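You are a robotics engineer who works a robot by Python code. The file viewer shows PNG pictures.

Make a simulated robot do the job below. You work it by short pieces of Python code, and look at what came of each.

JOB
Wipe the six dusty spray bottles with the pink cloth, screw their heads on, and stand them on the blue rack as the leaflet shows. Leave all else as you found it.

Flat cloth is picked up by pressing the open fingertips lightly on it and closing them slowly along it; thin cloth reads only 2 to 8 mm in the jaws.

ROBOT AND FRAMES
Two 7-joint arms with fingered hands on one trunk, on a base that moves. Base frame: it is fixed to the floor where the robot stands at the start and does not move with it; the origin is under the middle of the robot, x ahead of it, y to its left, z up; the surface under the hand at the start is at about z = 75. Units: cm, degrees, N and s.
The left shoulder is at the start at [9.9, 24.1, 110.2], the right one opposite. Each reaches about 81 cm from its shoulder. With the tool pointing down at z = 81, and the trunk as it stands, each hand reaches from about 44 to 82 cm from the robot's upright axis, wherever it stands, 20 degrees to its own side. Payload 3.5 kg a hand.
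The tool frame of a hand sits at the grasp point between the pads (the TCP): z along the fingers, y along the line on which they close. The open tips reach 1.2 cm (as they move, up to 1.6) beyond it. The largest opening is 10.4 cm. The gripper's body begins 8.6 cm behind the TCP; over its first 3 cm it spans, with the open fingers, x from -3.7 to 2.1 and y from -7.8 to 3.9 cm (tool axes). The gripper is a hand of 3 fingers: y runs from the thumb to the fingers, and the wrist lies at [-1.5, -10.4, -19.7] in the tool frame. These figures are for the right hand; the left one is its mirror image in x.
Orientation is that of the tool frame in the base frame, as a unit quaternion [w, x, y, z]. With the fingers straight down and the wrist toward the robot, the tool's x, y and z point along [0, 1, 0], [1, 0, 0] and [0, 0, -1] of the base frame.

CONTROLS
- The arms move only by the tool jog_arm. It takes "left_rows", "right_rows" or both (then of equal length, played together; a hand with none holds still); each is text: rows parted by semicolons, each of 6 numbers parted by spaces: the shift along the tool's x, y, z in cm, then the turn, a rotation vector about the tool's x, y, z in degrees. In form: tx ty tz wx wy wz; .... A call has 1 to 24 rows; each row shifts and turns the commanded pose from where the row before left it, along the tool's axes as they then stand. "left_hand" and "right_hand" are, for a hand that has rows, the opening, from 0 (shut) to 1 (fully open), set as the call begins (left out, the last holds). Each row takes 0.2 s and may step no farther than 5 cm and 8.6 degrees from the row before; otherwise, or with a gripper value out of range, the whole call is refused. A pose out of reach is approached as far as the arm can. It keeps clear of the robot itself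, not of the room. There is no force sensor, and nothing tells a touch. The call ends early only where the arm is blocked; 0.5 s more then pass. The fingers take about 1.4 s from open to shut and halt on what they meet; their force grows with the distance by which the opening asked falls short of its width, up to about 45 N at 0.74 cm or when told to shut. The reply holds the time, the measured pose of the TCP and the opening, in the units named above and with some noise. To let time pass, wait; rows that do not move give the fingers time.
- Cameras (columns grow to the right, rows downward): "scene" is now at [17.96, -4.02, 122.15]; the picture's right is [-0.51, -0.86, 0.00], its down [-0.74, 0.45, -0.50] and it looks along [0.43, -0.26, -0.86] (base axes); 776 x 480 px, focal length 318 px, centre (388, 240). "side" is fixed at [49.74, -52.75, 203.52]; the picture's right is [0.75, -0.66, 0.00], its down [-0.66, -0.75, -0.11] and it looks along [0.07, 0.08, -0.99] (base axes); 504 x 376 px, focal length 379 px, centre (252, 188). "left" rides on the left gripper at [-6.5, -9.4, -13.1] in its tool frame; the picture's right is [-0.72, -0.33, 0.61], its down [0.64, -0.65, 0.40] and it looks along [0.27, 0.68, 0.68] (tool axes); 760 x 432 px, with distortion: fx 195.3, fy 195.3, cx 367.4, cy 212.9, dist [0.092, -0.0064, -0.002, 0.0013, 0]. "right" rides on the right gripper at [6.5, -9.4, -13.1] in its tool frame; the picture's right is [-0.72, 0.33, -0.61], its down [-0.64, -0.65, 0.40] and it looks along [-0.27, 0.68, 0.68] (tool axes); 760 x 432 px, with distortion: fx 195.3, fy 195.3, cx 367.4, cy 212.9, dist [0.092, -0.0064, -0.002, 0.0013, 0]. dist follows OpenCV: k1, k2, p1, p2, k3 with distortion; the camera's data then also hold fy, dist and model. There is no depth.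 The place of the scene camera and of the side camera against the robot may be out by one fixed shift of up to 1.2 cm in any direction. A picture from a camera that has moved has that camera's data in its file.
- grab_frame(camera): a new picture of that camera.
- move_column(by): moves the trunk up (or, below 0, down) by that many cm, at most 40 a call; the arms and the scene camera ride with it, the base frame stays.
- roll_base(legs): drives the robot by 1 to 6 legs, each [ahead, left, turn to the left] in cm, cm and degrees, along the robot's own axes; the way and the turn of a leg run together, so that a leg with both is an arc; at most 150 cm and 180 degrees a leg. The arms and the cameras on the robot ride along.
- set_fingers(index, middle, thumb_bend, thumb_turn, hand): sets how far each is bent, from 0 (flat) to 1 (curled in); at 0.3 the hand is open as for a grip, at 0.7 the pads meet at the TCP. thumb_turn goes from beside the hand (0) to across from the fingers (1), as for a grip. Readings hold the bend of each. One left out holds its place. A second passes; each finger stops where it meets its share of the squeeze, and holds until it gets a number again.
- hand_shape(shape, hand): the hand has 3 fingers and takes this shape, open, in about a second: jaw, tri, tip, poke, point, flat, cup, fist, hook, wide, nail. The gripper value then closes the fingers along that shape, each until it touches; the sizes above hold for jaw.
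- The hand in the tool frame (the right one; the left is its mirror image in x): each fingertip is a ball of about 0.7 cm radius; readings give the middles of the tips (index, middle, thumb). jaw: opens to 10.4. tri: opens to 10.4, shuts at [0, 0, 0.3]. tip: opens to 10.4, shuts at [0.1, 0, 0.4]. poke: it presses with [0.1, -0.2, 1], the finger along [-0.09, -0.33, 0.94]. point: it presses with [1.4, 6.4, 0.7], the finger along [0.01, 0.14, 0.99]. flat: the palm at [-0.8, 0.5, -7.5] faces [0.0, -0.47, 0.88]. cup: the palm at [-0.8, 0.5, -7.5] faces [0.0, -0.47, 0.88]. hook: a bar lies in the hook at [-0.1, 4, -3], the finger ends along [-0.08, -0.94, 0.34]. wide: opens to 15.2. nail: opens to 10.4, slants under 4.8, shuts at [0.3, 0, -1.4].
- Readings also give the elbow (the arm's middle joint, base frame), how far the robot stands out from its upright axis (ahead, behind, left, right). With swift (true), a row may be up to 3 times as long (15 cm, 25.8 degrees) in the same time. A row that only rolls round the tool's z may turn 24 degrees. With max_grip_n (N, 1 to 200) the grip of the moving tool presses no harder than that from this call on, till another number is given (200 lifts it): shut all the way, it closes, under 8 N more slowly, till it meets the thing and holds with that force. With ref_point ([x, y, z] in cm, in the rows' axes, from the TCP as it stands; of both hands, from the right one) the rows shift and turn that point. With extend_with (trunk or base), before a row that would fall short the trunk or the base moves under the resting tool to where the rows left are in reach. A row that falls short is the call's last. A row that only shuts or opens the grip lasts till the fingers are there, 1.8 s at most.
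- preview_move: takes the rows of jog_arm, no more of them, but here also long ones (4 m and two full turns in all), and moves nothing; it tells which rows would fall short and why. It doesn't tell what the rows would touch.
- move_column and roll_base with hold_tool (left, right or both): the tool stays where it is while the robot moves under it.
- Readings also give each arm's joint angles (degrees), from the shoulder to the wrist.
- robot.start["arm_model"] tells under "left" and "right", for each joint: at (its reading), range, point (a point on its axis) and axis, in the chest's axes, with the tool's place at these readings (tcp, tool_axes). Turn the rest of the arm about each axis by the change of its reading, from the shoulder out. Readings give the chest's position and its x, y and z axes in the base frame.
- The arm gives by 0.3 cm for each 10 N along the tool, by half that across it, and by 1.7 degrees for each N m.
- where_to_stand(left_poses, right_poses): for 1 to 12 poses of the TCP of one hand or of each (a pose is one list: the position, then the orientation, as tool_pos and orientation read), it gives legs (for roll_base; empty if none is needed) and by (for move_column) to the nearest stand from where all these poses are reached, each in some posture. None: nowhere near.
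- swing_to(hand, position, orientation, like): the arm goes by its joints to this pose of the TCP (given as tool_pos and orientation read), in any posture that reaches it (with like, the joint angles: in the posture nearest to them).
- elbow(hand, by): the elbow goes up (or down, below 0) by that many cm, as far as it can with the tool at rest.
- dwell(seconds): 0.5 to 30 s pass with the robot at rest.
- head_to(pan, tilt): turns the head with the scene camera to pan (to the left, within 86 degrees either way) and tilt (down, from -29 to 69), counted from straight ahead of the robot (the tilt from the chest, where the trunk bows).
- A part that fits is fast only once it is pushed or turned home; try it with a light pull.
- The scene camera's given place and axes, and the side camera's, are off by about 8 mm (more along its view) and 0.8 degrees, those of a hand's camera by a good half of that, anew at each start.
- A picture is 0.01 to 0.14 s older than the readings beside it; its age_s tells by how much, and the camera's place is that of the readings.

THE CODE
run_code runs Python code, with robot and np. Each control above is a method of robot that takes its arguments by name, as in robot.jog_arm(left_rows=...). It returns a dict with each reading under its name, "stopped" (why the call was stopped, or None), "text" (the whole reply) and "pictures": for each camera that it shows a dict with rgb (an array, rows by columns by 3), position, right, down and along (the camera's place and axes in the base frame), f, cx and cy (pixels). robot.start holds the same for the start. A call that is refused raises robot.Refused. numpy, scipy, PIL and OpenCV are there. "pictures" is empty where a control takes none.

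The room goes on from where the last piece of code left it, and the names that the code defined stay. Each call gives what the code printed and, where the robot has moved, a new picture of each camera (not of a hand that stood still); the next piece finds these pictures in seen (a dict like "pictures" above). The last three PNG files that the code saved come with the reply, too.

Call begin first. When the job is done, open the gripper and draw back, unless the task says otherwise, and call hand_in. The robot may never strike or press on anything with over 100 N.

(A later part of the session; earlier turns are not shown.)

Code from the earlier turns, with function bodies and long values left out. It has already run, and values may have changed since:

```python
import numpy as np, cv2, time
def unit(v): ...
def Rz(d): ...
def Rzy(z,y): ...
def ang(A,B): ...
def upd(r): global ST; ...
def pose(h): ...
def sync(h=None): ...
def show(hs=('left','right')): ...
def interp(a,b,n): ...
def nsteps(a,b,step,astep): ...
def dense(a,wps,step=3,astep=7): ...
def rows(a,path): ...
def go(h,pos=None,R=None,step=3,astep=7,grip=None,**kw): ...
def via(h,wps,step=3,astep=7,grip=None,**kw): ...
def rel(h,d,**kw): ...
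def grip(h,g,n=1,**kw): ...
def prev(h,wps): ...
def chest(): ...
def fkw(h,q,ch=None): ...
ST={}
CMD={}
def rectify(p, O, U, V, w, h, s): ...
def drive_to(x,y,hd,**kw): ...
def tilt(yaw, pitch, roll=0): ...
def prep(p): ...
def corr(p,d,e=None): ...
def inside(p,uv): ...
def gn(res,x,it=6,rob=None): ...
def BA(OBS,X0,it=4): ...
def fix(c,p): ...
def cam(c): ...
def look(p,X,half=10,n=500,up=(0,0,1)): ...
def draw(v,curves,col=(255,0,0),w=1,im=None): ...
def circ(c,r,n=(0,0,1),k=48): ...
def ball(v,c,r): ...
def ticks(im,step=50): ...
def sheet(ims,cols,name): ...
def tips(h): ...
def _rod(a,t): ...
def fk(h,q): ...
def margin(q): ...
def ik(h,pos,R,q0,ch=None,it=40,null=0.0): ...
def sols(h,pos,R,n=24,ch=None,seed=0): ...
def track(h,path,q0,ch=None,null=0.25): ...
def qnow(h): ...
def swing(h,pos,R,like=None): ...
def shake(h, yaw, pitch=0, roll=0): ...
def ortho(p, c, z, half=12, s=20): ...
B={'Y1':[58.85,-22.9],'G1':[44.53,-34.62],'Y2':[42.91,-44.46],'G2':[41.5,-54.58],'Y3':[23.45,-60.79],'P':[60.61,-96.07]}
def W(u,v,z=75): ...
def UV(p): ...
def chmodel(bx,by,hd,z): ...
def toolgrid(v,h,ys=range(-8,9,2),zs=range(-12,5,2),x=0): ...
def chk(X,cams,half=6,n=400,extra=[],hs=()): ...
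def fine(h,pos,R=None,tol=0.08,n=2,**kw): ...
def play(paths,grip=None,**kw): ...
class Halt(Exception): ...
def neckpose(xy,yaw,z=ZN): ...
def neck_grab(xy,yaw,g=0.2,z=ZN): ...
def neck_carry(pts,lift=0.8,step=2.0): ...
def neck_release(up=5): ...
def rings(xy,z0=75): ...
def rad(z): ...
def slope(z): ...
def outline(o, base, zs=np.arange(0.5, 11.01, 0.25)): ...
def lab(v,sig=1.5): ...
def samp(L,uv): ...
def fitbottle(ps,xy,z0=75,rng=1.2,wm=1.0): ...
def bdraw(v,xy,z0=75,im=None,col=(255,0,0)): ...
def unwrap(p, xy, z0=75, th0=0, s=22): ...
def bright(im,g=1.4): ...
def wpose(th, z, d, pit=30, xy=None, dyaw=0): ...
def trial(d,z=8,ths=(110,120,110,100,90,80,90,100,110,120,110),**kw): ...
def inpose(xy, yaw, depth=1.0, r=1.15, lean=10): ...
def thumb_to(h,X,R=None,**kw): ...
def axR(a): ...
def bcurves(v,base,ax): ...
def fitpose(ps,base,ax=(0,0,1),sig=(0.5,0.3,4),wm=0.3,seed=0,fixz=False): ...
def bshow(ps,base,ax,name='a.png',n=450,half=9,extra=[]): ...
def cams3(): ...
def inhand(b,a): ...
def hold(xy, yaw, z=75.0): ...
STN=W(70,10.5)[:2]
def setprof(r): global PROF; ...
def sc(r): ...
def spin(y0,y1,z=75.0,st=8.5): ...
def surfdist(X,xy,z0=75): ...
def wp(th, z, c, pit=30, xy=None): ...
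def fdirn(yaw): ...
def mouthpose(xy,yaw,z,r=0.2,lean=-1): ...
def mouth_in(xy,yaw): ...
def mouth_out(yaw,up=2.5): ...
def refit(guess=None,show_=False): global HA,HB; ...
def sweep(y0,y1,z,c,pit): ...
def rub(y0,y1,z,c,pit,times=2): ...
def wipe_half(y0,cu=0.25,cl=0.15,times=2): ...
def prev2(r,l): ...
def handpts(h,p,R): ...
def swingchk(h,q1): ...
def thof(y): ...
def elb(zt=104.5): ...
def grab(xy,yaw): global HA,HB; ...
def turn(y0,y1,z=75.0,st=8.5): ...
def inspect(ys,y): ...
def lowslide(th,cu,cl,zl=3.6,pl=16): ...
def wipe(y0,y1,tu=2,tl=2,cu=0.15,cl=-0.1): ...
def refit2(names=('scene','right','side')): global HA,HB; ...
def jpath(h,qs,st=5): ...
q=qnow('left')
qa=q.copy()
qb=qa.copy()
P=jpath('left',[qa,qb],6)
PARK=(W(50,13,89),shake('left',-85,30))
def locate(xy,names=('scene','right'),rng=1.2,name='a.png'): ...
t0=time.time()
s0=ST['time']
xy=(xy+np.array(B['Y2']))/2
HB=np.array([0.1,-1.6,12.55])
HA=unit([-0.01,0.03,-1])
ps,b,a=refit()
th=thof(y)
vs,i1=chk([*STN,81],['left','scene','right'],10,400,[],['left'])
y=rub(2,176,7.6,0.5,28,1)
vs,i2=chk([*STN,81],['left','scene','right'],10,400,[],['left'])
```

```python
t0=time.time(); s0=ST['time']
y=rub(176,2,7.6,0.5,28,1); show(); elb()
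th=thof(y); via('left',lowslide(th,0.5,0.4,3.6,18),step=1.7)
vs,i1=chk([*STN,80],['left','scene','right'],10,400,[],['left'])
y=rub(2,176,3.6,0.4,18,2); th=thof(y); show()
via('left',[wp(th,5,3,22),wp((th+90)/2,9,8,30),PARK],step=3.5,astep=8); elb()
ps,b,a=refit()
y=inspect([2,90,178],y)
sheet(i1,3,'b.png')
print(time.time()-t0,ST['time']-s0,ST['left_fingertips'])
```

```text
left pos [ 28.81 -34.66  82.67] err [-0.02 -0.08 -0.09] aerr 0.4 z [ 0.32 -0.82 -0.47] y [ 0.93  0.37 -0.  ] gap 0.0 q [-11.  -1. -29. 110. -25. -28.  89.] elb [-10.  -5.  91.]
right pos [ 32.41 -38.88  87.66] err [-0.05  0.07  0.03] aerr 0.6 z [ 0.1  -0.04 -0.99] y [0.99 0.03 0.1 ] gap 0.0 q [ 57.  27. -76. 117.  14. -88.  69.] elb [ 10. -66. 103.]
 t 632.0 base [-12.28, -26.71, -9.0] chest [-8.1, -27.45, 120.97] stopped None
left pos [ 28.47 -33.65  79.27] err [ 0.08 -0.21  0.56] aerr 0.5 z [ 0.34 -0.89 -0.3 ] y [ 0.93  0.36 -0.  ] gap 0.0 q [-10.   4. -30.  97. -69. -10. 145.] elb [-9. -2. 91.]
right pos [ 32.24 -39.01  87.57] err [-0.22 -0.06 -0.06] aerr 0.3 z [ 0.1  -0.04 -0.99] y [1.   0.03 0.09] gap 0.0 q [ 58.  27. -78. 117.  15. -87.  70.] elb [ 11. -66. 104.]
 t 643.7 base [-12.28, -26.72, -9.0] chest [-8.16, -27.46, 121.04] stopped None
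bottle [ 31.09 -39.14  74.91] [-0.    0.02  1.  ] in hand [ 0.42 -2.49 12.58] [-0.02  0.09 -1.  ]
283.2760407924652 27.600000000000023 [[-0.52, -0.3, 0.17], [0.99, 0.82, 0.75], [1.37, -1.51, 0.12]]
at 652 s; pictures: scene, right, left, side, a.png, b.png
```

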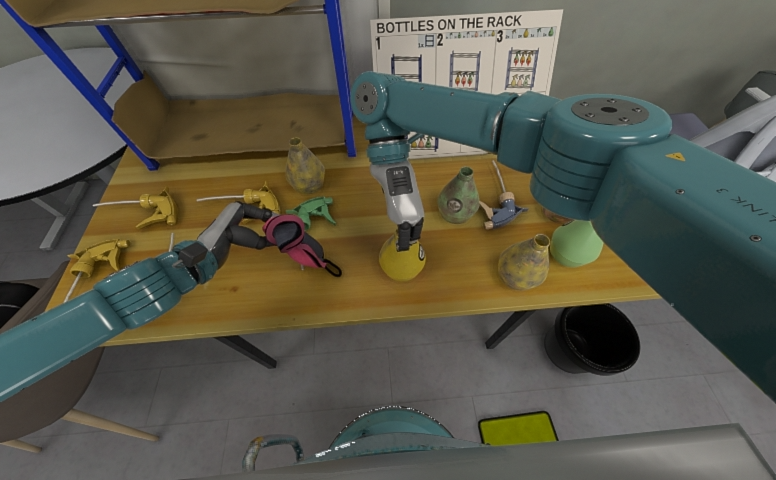

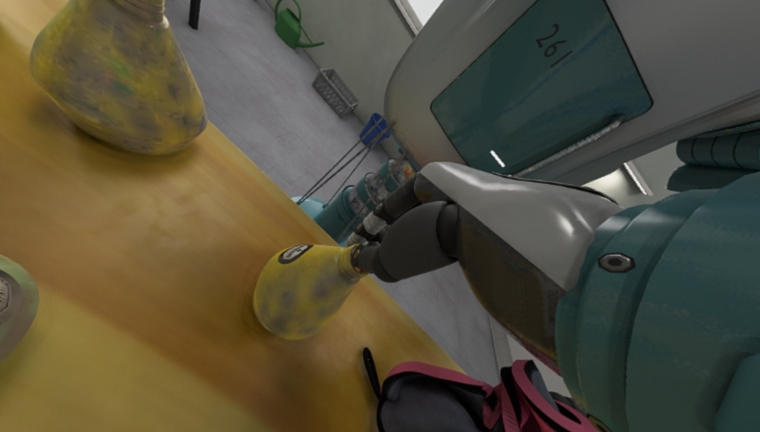

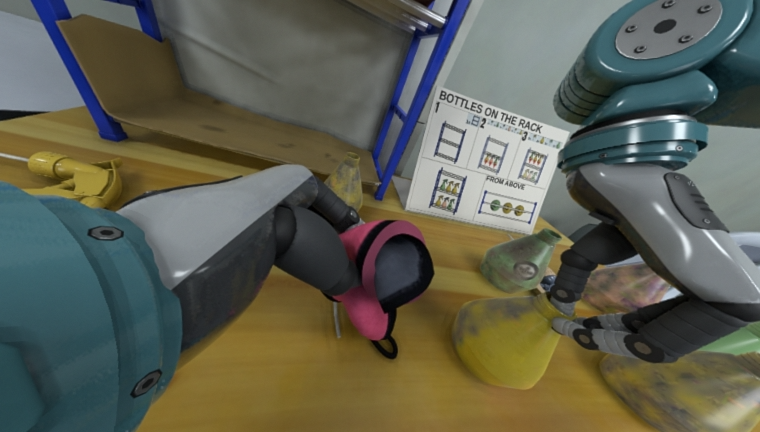

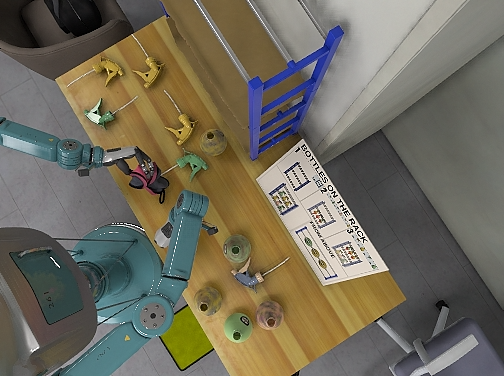

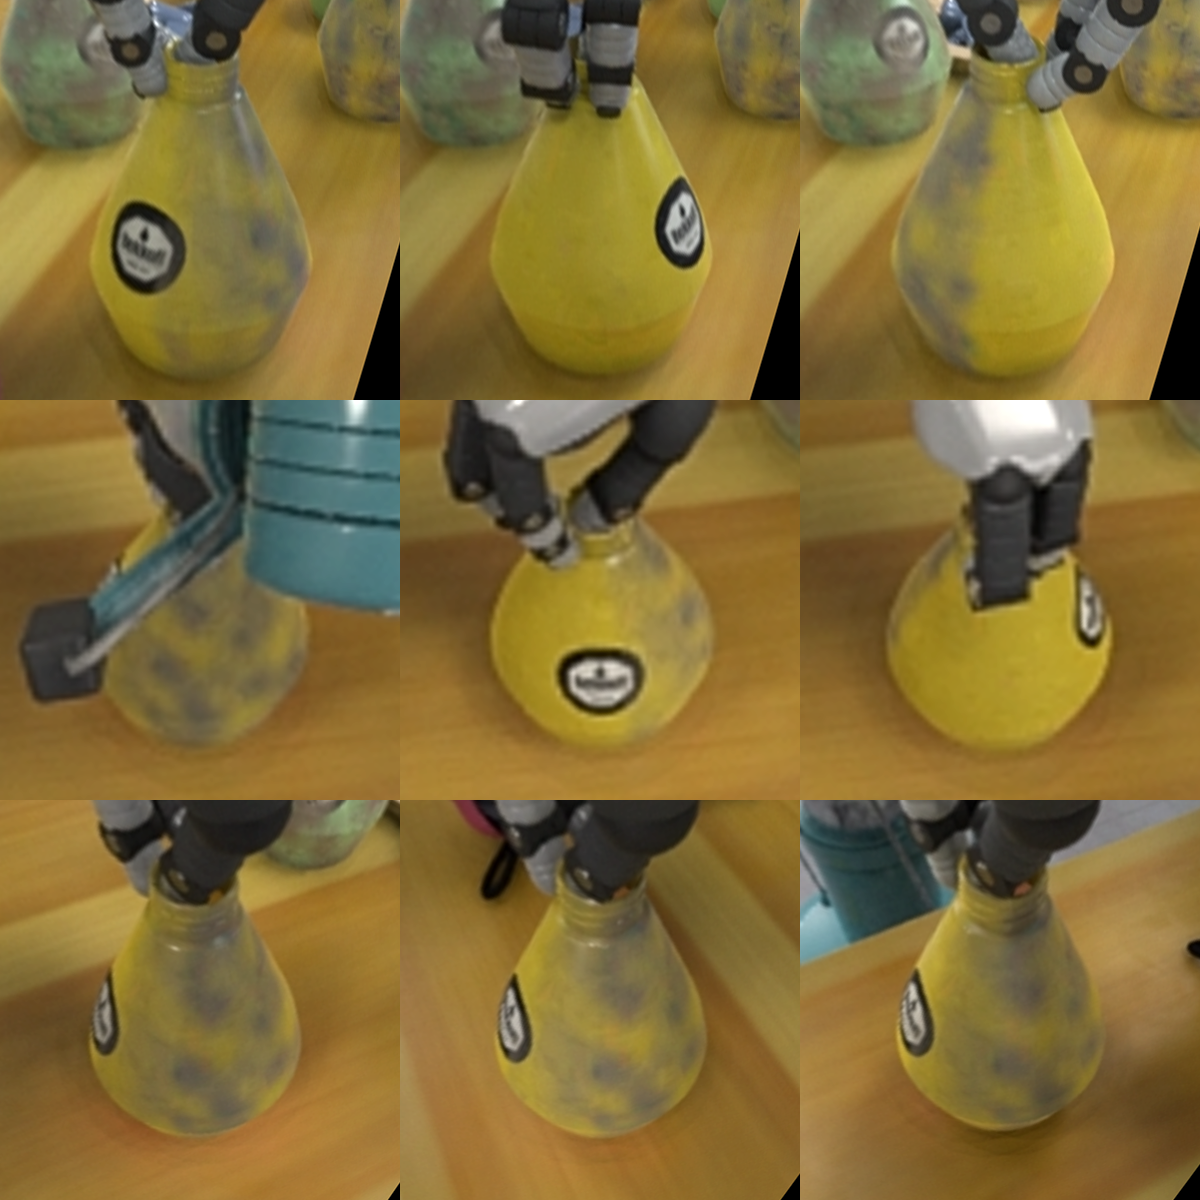

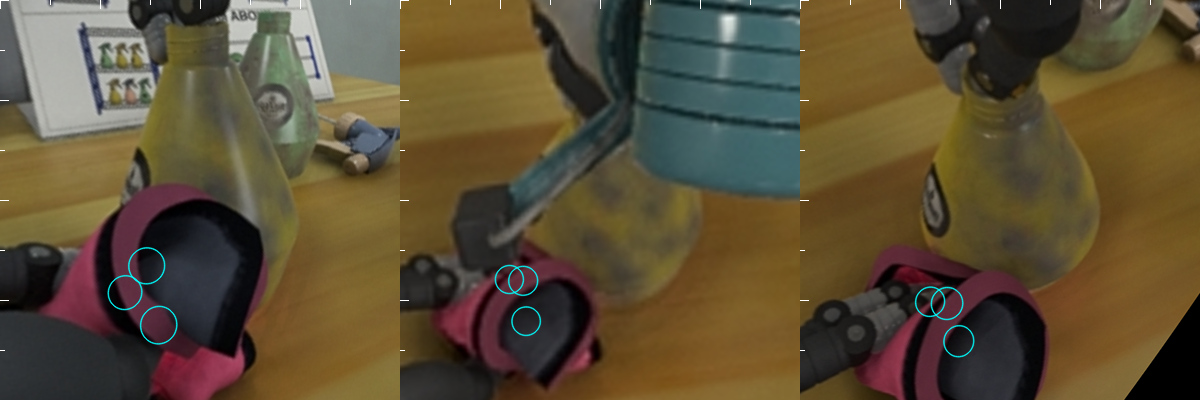

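```python
def reindex(y0,y1):
    mouth_out(y0)
    xy=fitbottle(cams3(),STN,rng=2.0)
    n=int(np.ceil(abs(y1-y0)/8.3))+1
    play({'right':dense(CMD['right'],[mouthpose(xy,y,90.0) for y in np.linspace(y0,y1,n)],astep=8.5)})
    if y1<60: elb()
    ps=cams3(); x2=fitbottle(ps,xy,rng=0.8); print('reindex',xy,x2)
    if np.linalg.norm(x2-xy)>0.5: 
        sheet([bdraw(look(p,[*x2,82],9,400),x2) for p in ps],3,'a.png'); raise Halt('bottle position unsure')
    return grab((xy+x2)/2,y1)
def rub2(ys,z,c,pit):
    r=[];l=[]
    for y0,y1 in zip(ys[:-1],ys[1:]):
        a,b=sweep(y0,y1,z,c,pit); r+=a; l+=b
    play({'right':r,'left':l}); return ys[-1]
def wipe(ysu,ysl,cu=0.45,cl=0.35):
    y=(ysu or ysl)[0]; th=thof(y)
    play({'left':dense(CMD['left'],[wp(th,7.6,5,28)],3.5,8),'right':dense(CMD['right'],[hold(STN,y)],3,8.4)})
    go('left',*wp(th,7.6,cu,28),step=1.5)
    if ysu: y=rub2(ysu,7.6,cu,28); th=thof(y)
    if y<60: elb()
    if ysl:
        via('left',lowslide(th,cu,cl,4.0,18),step=1.7)
        y=rub2(ysl,4.0,cl,18); th=thof(y)
    via('left',[wp(th,5.5 if ysl else 8,3,22),wp((th+90)/2,9,8,30),PARK],step=3.5,astep=8)
    if y<60: elb()
    show(); return y
FULL=[0,176,145,176,0,30,0]
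t0=time.time(); s0=ST['time']
reindex(178,0)
y=wipe(FULL,FULL)
ps,b,a=refit()
y=inspect([0,90,178],y)
print(time.time()-t0,ST['time']-s0,ST['left_fingertips'])
```

```text
elbow 110.05 -> 104.44 [ 61.  26. -72. 118.  27. -93.  69.]
reindex [ 29.98 -38.86] [ 29.84 -38.67]
in: thumb [ 0.16 -0.18 -1.11] gap 0.0 [[0.63, 0.41, 0.42], [-1.2, 0.36, 0.27], [0.01, -0.65, 0.23]]
bottle [ 29.53 -38.72  75.12] [ 0.04 -0.    1.  ] in hand [ 0.18 -1.59 12.46] [-0.    0.02 -1.  ]
left pos [ 36.54 -19.91  89.2 ] err [-0.17 -0.2   0.2 ] aerr 0.1 z [ 0.08 -0.86 -0.5 ] y [ 1.    0.09 -0.  ] gap 0.0 q [ 25.  58. -51. 117.   6. -20. 118.] elb [  8.  19. 104.]
right pos [ 32.4  -39.32  87.49] err [-0.03 -0.08 -0.01] aerr 0.4 z [ 0.03 -0.   -1.  ] y [ 1.   -0.    0.03] gap 0.0 q [ 61.  28. -78. 116.  22. -86.  72.] elb [ 11. -67. 105.]
 t 697.8 base [-12.28, -26.71, -9.0] chest [-7.97, -27.62, 120.93] stopped None
bottle [ 31.12 -39.27  74.74] [-0.   -0.03  1.  ] in hand [ 0.05 -1.67 12.71] [-0.03  0.03 -1.  ]
425.8835597038269 51.700000000000045 [[-0.62, -0.48, 0.08], [1.06, 0.79, 0.83], [1.39, -1.5, 0.12]]
at 704 s; pictures: scene, right, left, side, a.png
```

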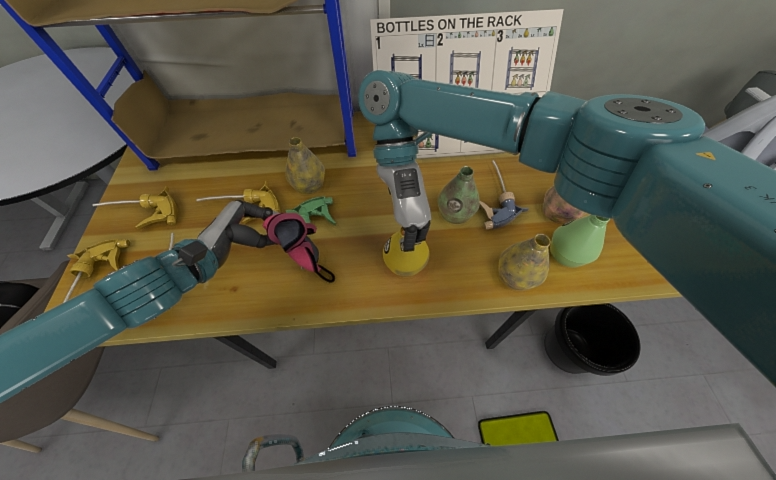

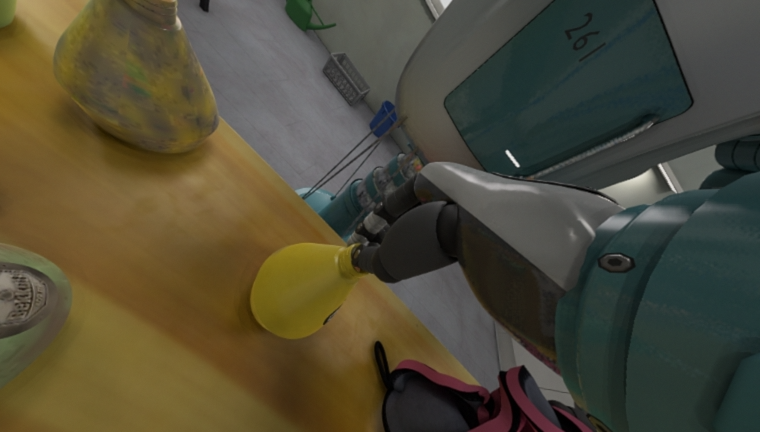

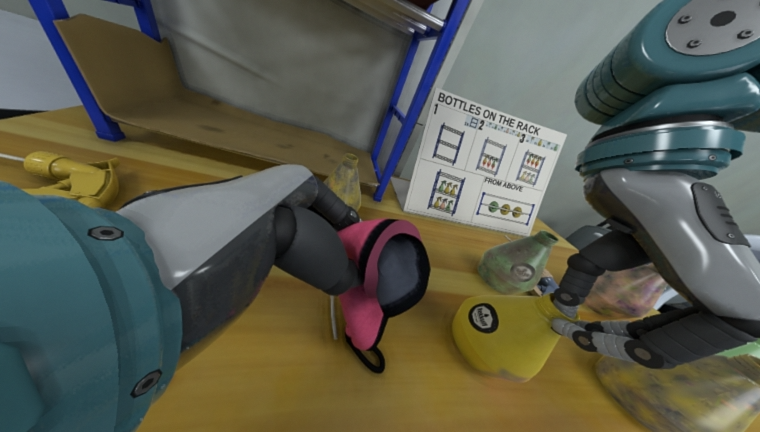

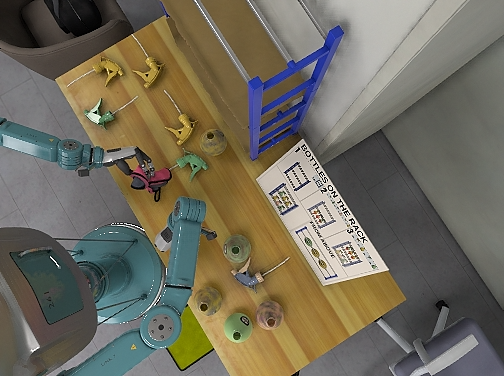

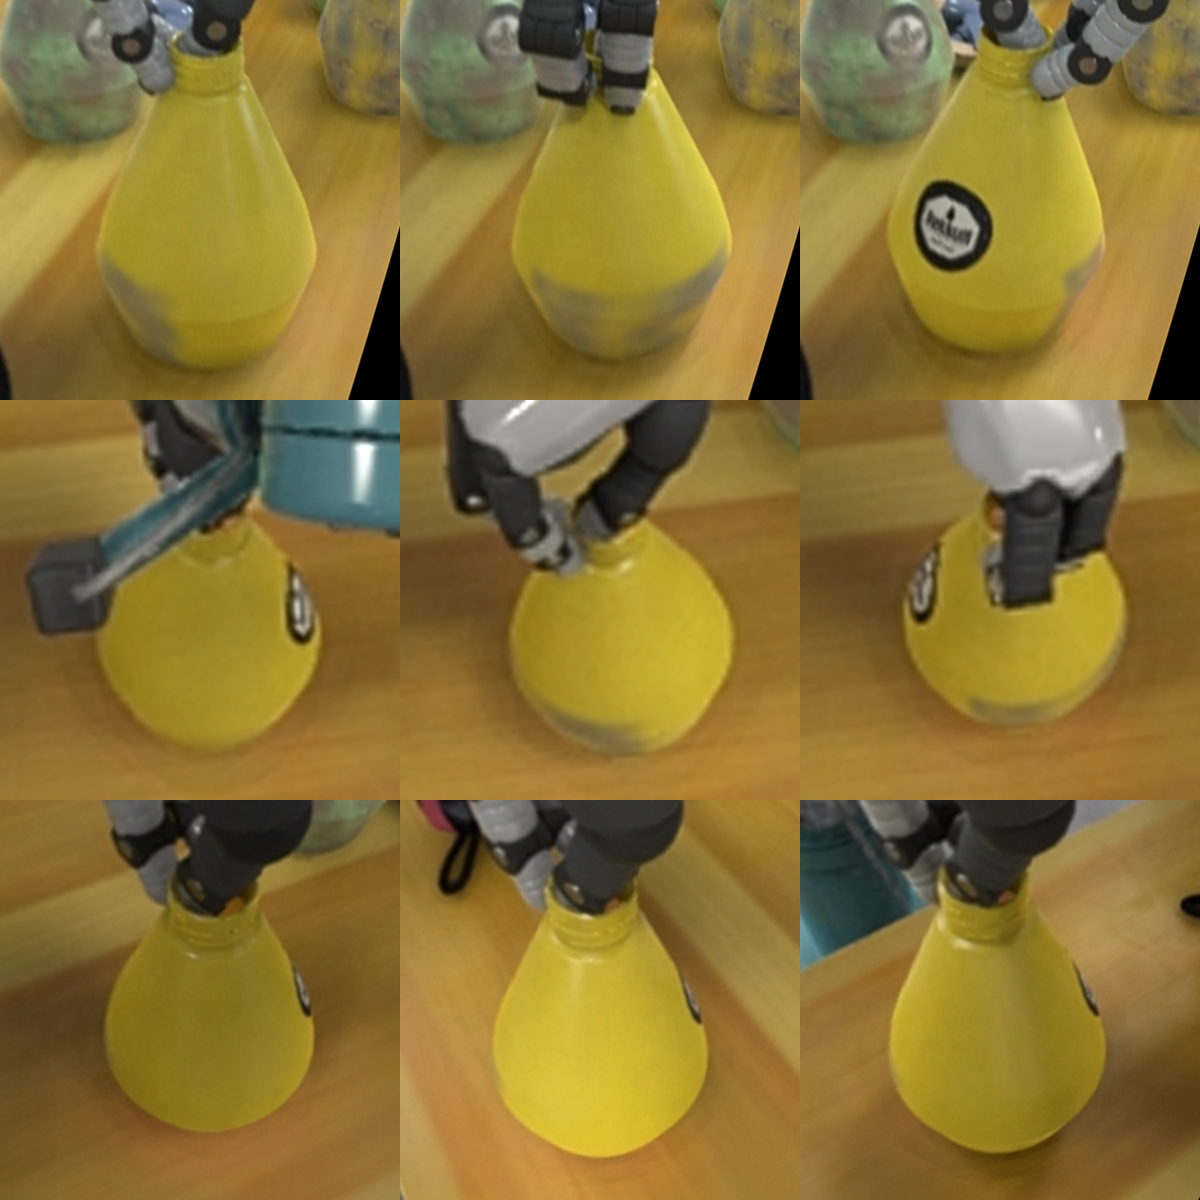

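```python
def wpz(th,z,c,pit,dz=0):
    p,R=wp(th,z,c,pit); return p+[0,0,dz],R
def rub2(ys,z,c,pit,dz=0):
    r=[];l=[]
    for y0,y1 in zip(ys[:-1],ys[1:]):
        n=int(np.ceil(abs(y1-y0)/8.5))
        for y in np.linspace(y0,y1,n+1)[1:]: r.append(hold(STN,y,75+dz)); l.append(wpz(thof(y),z,c,pit,dz))
    play({'right':r,'left':l}); return ys[-1]
def wipe(ysu,ysl,cu=0.45,cl=0.2,dz=1.0,zl=3.0):
    y=(ysu or ysl)[0]; th=thof(y)
    play({'left':dense(CMD['left'],[wp(th,7.6,5,28)],3.5,8),'right':dense(CMD['right'],[hold(STN,y)],3,8.4)})
    go('left',*wp(th,7.6,cu,28),step=1.5)
    if ysu: y=rub2(ysu,7.6,cu,28); th=thof(y)
    if y<60: elb()
    if ysl:
        L=[wpz(th,6.4,cu,25,0.2*dz),wpz(th,5.2,(cu+cl)/2,21,0.5*dz),wpz(th,4.0,cl,18,0.8*dz),wpz(th,zl,cl,18,dz)]
        play({'left':L,'right':[hold(STN,y,75+k*dz) for k in (0.2,0.5,0.8,1)]})
        y=rub2(ysl,zl,cl,18,dz); th=thof(y)
    play({'left':dense(CMD['left'],[wp(th,5.5 if ysl else 8,3,22),wp((th+90)/2,9,8,30),PARK],3.5,8),'right':[CMD['right']]*2+dense(CMD['right'],[hold(STN,y,75.2)],0.4)})
    if y<60: elb()
    show(); return y
t0=time.time(); s0=ST['time']
play({'right':turn(178,135,75.05)})
y=wipe([],[135,20,135])
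ps,b,a=refit()
y=inspect([135,60],y)
print(time.time()-t0,ST['time']-s0,ST['left_fingertips'])
```

```text
left pos [ 36.66 -20.09  89.55] err [-0.05 -0.38  0.55] aerr 0.3 z [ 0.07 -0.86 -0.5 ] y [ 1.    0.09 -0.01] gap 0.0 q [ 26.  58. -52. 117.   8. -20. 116.] elb [  9.  19. 104.]
right pos [ 29.72 -38.45  87.74] err [-0.25 -0.07 -0.2 ] aerr 0.4 z [-0.    0.04 -1.  ] y [-0.7   0.71  0.03] gap 0.0 q [ 78.  19. -86.  72. 113. -84. -96.] elb [ 17. -63. 112.]
 t 717.7 base [-12.28, -26.72, -9.0] chest [-8.23, -27.38, 121.04] stopped None
bottle [ 30.89 -39.87  75.19] [-0.01  0.04  1.  ] in hand [ 0.49 -2.21 12.48] [-0.05  0.07 -1.  ]
138.21234774589539 17.100000000000023 [[-0.68, -0.44, 0.09], [1.05, 0.73, 0.78], [1.53, -1.48, 0.08]]
at 721 s; pictures: scene, right, side, a.png
```

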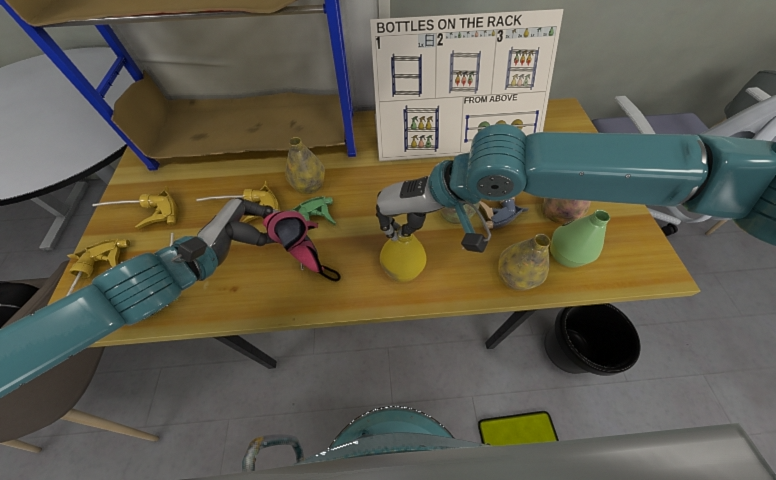

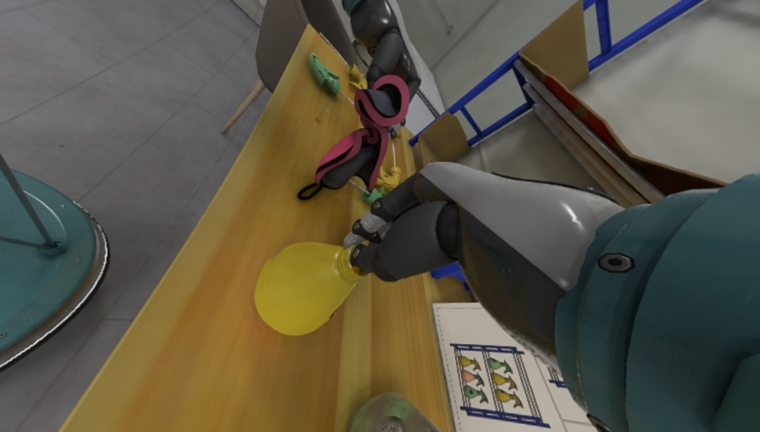

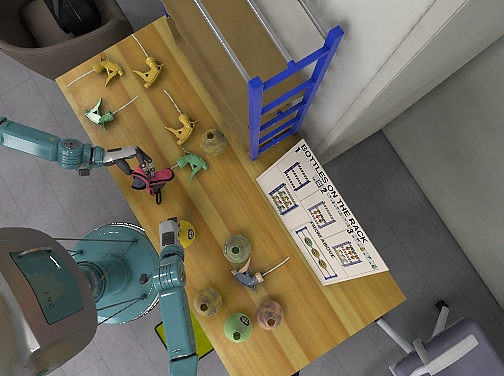

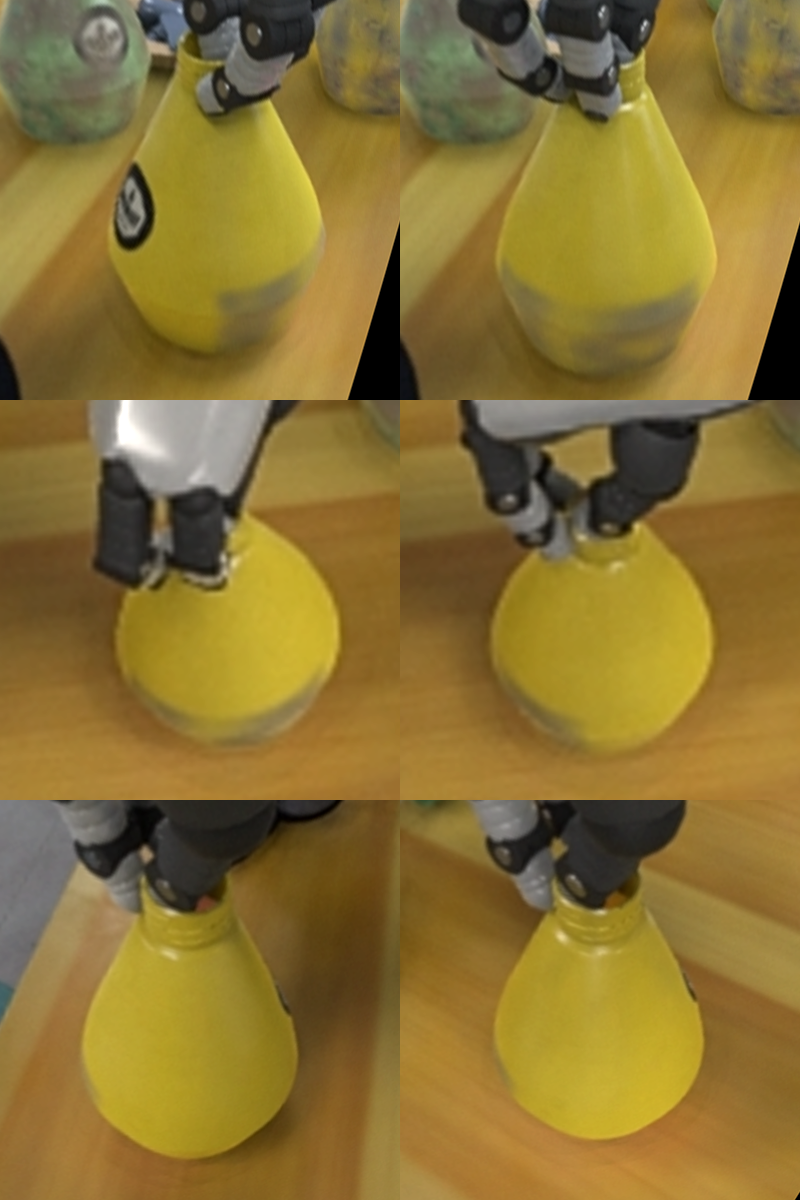

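```python
t0=time.time(); s0=ST['time']
elb()
y=60; th=thof(y); cl=-0.4
play({'left':dense(CMD['left'],[wp(th,7.6,5,28)],3.5,8),'right':dense(CMD['right'],[hold(STN,y,74.9)],3,8.4)})
via('left',[wp(th,7.6,0.45,28)]+lowslide(th,0.45,cl,3.4,18),step=1.5); show()
ps=cams3(); b,a=fitpose(ps[1:],*[pose('right')[0]+pose('right')[1]@HB,pose('right')[1]@HA]); print(b,a,STN)
vs,i1=chk([*STN,80],['left','scene','right'],10,400,[],['left'])
y=rub2([60,20,135],3.4,cl,18); th=thof(y); show()
vs,i2=chk([*STN,80],['left','scene','right'],10,400,[],['left'])
via('left',[wp(th,5.5,3,22),wp((th+90)/2,9,8,30),PARK],step=3.5,astep=8)
ps,b,a=refit(); bshow(ps,b,a,n=400,extra=i1+i2)
print(time.time()-t0,ST['time']-s0,ST['left_fingertips'])
```

```text
elbow 111.92 -> 104.65 [ 56.  35. -66. 108.  60. -56.  -7.]
left pos [ 29.94 -34.14  78.74] err [-0.08 -0.37  0.23] aerr 0.3 z [ 0.11 -0.94 -0.31] y [ 0.99  0.12 -0.  ] gap 0.0 q [  3.  18. -39.  94. -26.  -5. 117.] elb [-1.  3. 91.]
right pos [ 31.59 -37.99  87.7 ] err [-0.12 -0.1   0.19] aerr 0.3 z [ 0.08  0.04 -1.  ] y [0.5  0.87 0.07] gap 0.0 q [ 56.  35. -66. 108.  60. -56.  -7.] elb [  8. -70. 104.]
 t 726.1 base [-12.28, -26.72, -9.0] chest [-8.26, -27.37, 121.05] stopped None
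[ 31.06 -40.76  75.16] [0.02 0.16 0.99] [ 31.14 -39.08]
left pos [ 31.64 -34.15  78.84] err [-0.19 -0.46  0.33] aerr 0.4 z [-0.2  -0.93 -0.31] y [ 0.98 -0.21 -0.  ] gap 0.0 q [ 28.  30. -62.  83. -14.   9. 125.] elb [11.  7. 96.]
right pos [ 29.96 -38.17  87.81] err [-0.18  0.06  0.2 ] aerr 0.6 z [-0.01  0.09 -1.  ] y [-0.7   0.71  0.07] gap 0.0 q [ 69.  17. -69.  70. 102. -92. -95.] elb [ 16. -62. 107.]
 t 730.3 base [-12.28, -26.71, -9.0] chest [-8.23, -27.34, 121.05] stopped None
bottle [ 32.81 -39.36  75.49] [-0.14  0.03  0.99] in hand [-0.65 -3.58 12.2 ] [ 0.03  0.19 -0.98]
107.50663113594055 11.0 [[-0.5, -0.63, 0.14], [1.02, 0.71, 0.78], [1.53, -1.51, 0.14]]
at 732 s; pictures: scene, right, side, a.png
```

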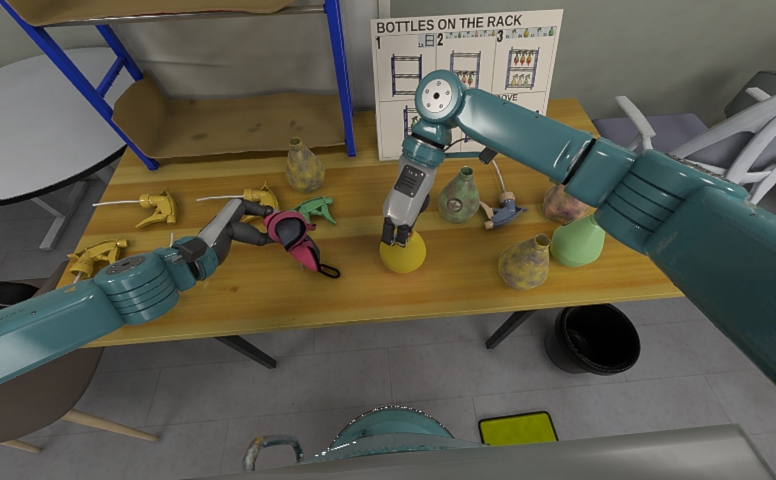

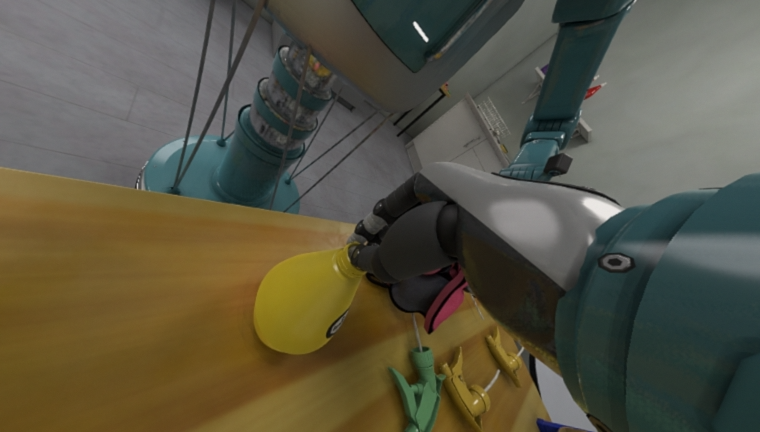

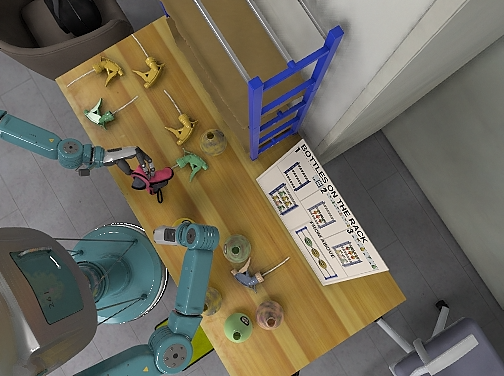

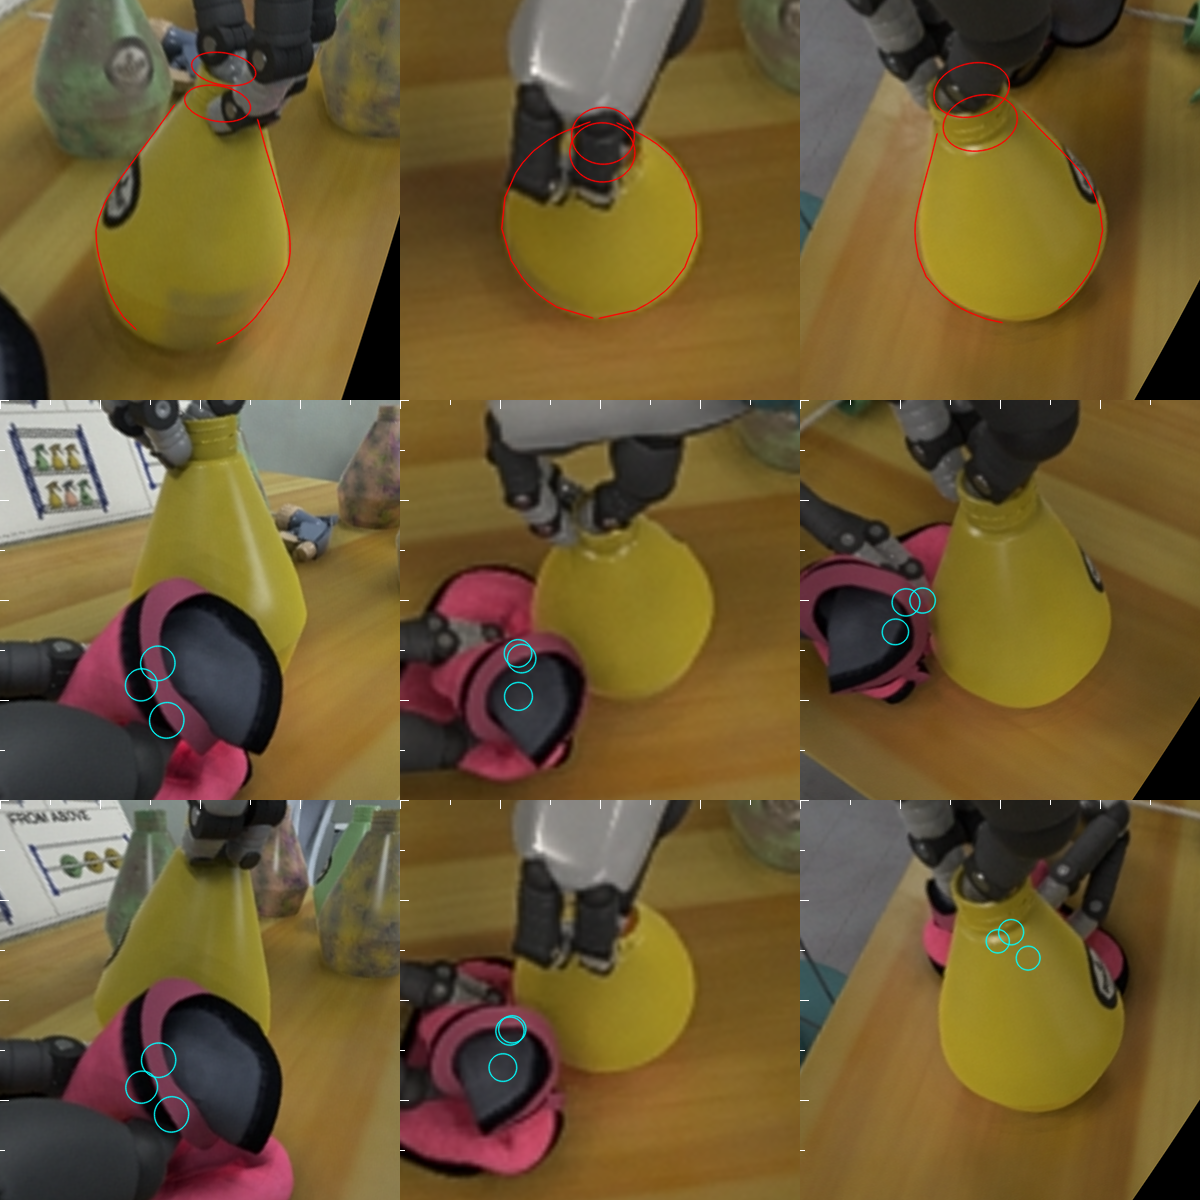

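```python
def rub2(ys,z,c,pit,zb=75.0):
    r=[];l=[]
    for y0,y1 in zip(ys[:-1],ys[1:]):
        n=int(np.ceil(abs(y1-y0)/8.5))
        for y in np.linspace(y0,y1,n+1)[1:]: r.append(hold(STN,y,zb)); l.append(wp(thof(y),z,c,pit))
    play({'right':r,'left':l}); return ys[-1]
def wipe(ysu,ysl,cu=0.45,cl=0.3,zb=74.5,zl=3.4,dbg=False):
    y=(ysu or ysl)[0]; th=thof(y)
    play({'left':dense(CMD['left'],[wp(th,7.6,5,28)],3.5,8),'right':dense(CMD['right'],[hold(STN,y,75.2),hold(STN,y,74.85)],3,8.4)})
    go('left',*wp(th,7.6,cu,28),step=1.5)
    if ysu: y=rub2(ysu,7.6,cu,28,74.85); th=thof(y)
    if y<60: elb()
    if ysl:
        play({'left':dense(CMD['left'],lowslide(th,cu,cl,zl,18),1.7),'right':[hold(STN,y,zb)]})
        y=rub2(ysl,zl,cl,18,zb); th=thof(y)
        if dbg: show()
    play({'left':dense(CMD['left'],[wp(th,5.5 if ysl else 8,3,22),wp((th+90)/2,9,8,30),PARK],3.5,8),'right':[CMD['right']]*2+[hold(STN,y,74.9)]})
    if y<60: elb()
    show(); return y
t0=time.time(); s0=ST['time']
y=wipe([],[135,50,135],dbg=True)
ps,b,a=refit(show_=True)
print(time.time()-t0,ST['time']-s0,ST['left_fingertips'])
```

```text
left pos [ 32.05 -33.51  78.85] err [ 0.07 -0.52  0.34] aerr 0.3 z [-0.21 -0.93 -0.31] y [ 0.98 -0.22 -0.  ] gap 0.0 q [ 28.  31. -63.  82. -13.  10. 125.] elb [11.  7. 96.]
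right pos [ 30.14 -38.51  87.39] err [-0.01 -0.09  0.22] aerr 0.3 z [-0.16  0.11 -0.98] y [-0.69  0.7   0.19] gap 0.0 q [  71.   12.  -71.   56.  109.  -98. -101.] elb [ 17. -59. 108.]
 t 741.7 base [-12.28, -26.72, -9.0] chest [-8.22, -27.56, 120.98] stopped None
left pos [ 36.84 -20.28  89.62] err [ 0.13 -0.57  0.62] aerr 0.5 z [ 0.07 -0.86 -0.5 ] y [ 1.    0.08 -0.  ] gap 0.0 q [ 39.  61. -68. 116.  -7. -20. 137.] elb [ 11.  19. 107.]
right pos [ 30.11 -38.55  87.46] err [-0.04 -0.13 -0.11] aerr 0.1 z [-0.16  0.11 -0.98] y [-0.69  0.7   0.19] gap 0.0 q [  71.   12.  -72.   56.  108.  -98. -101.] elb [ 17. -59. 108.]
 t 743.2 base [-12.28, -26.71, -9.0] chest [-8.21, -27.56, 121.03] stopped None
bottle [ 30.77 -39.4   74.87] [-0.01  0.    1.  ] in hand [-0.28 -3.47 12.15] [ 0.04  0.2  -0.98]
91.64138078689575 11.0 [[-0.5, -0.63, 0.14], [1.0, 0.75, 0.8], [1.45, -1.54, 0.04]]
at 743 s; pictures: scene, right, side, a.png
```

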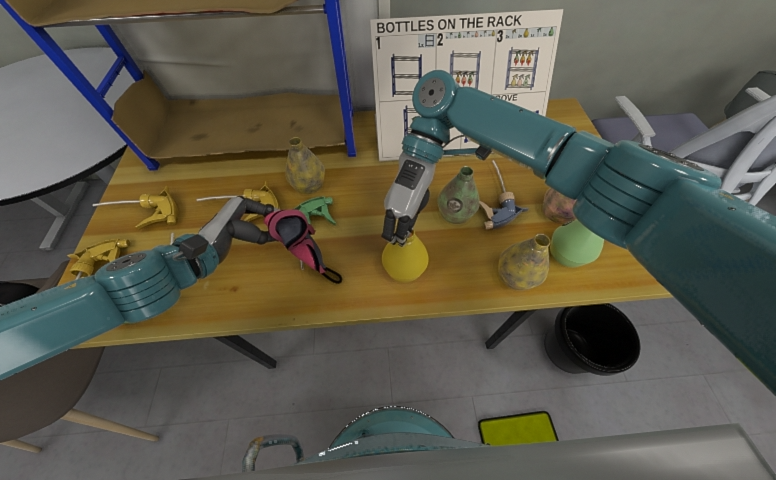

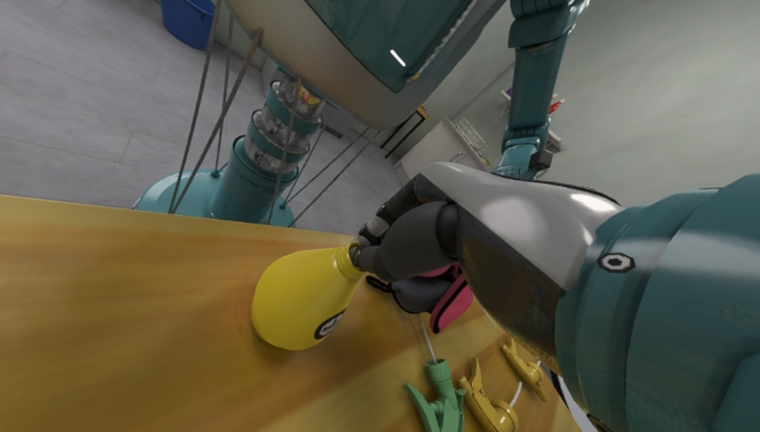

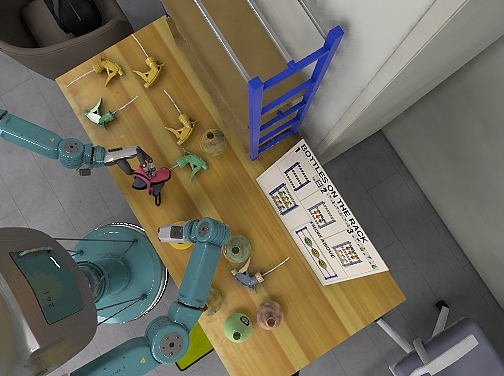

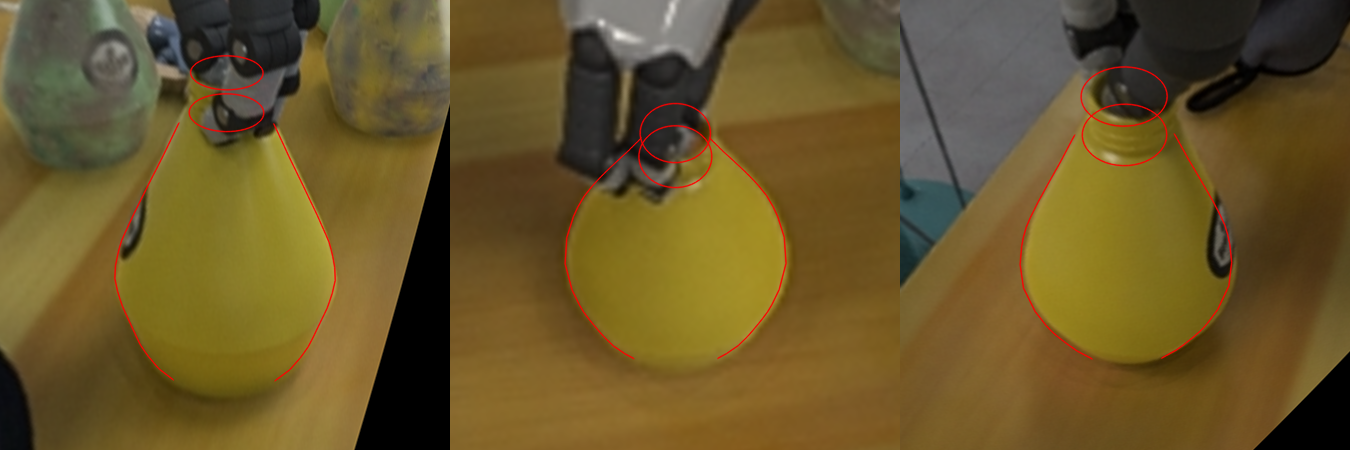

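```python
t0=time.time(); s0=ST['time']
sync('left'); go('left',*PARK)
y=inspect([75,15],135); show()
print(time.time()-t0,ST['time']-s0)
```

```text
left pos [ 36.48 -19.68  88.85] err [-0.23  0.03 -0.15] aerr 0.4 z [ 0.08 -0.86 -0.5 ] y [1.   0.09 0.  ] gap 0.0 q [ 34.  61. -64. 116. -11. -20. 139.] elb [ 10.  19. 106.]
right pos [ 32.03 -39.23  87.62] err [-0.1  -0.24 -0.03] aerr 0.4 z [ 0.18  0.08 -0.98] y [0.95 0.25 0.19] gap 0.0 q [ 41.  32. -60. 121.  13. -70.  48.] elb [  4. -68.  99.]
 t 749.3 base [-12.28, -26.71, -9.0] chest [-8.1, -27.44, 121.07] stopped None
51.18687081336975 6.099999999999909
at 749 s; pictures: scene, right, left, side, a.png
```

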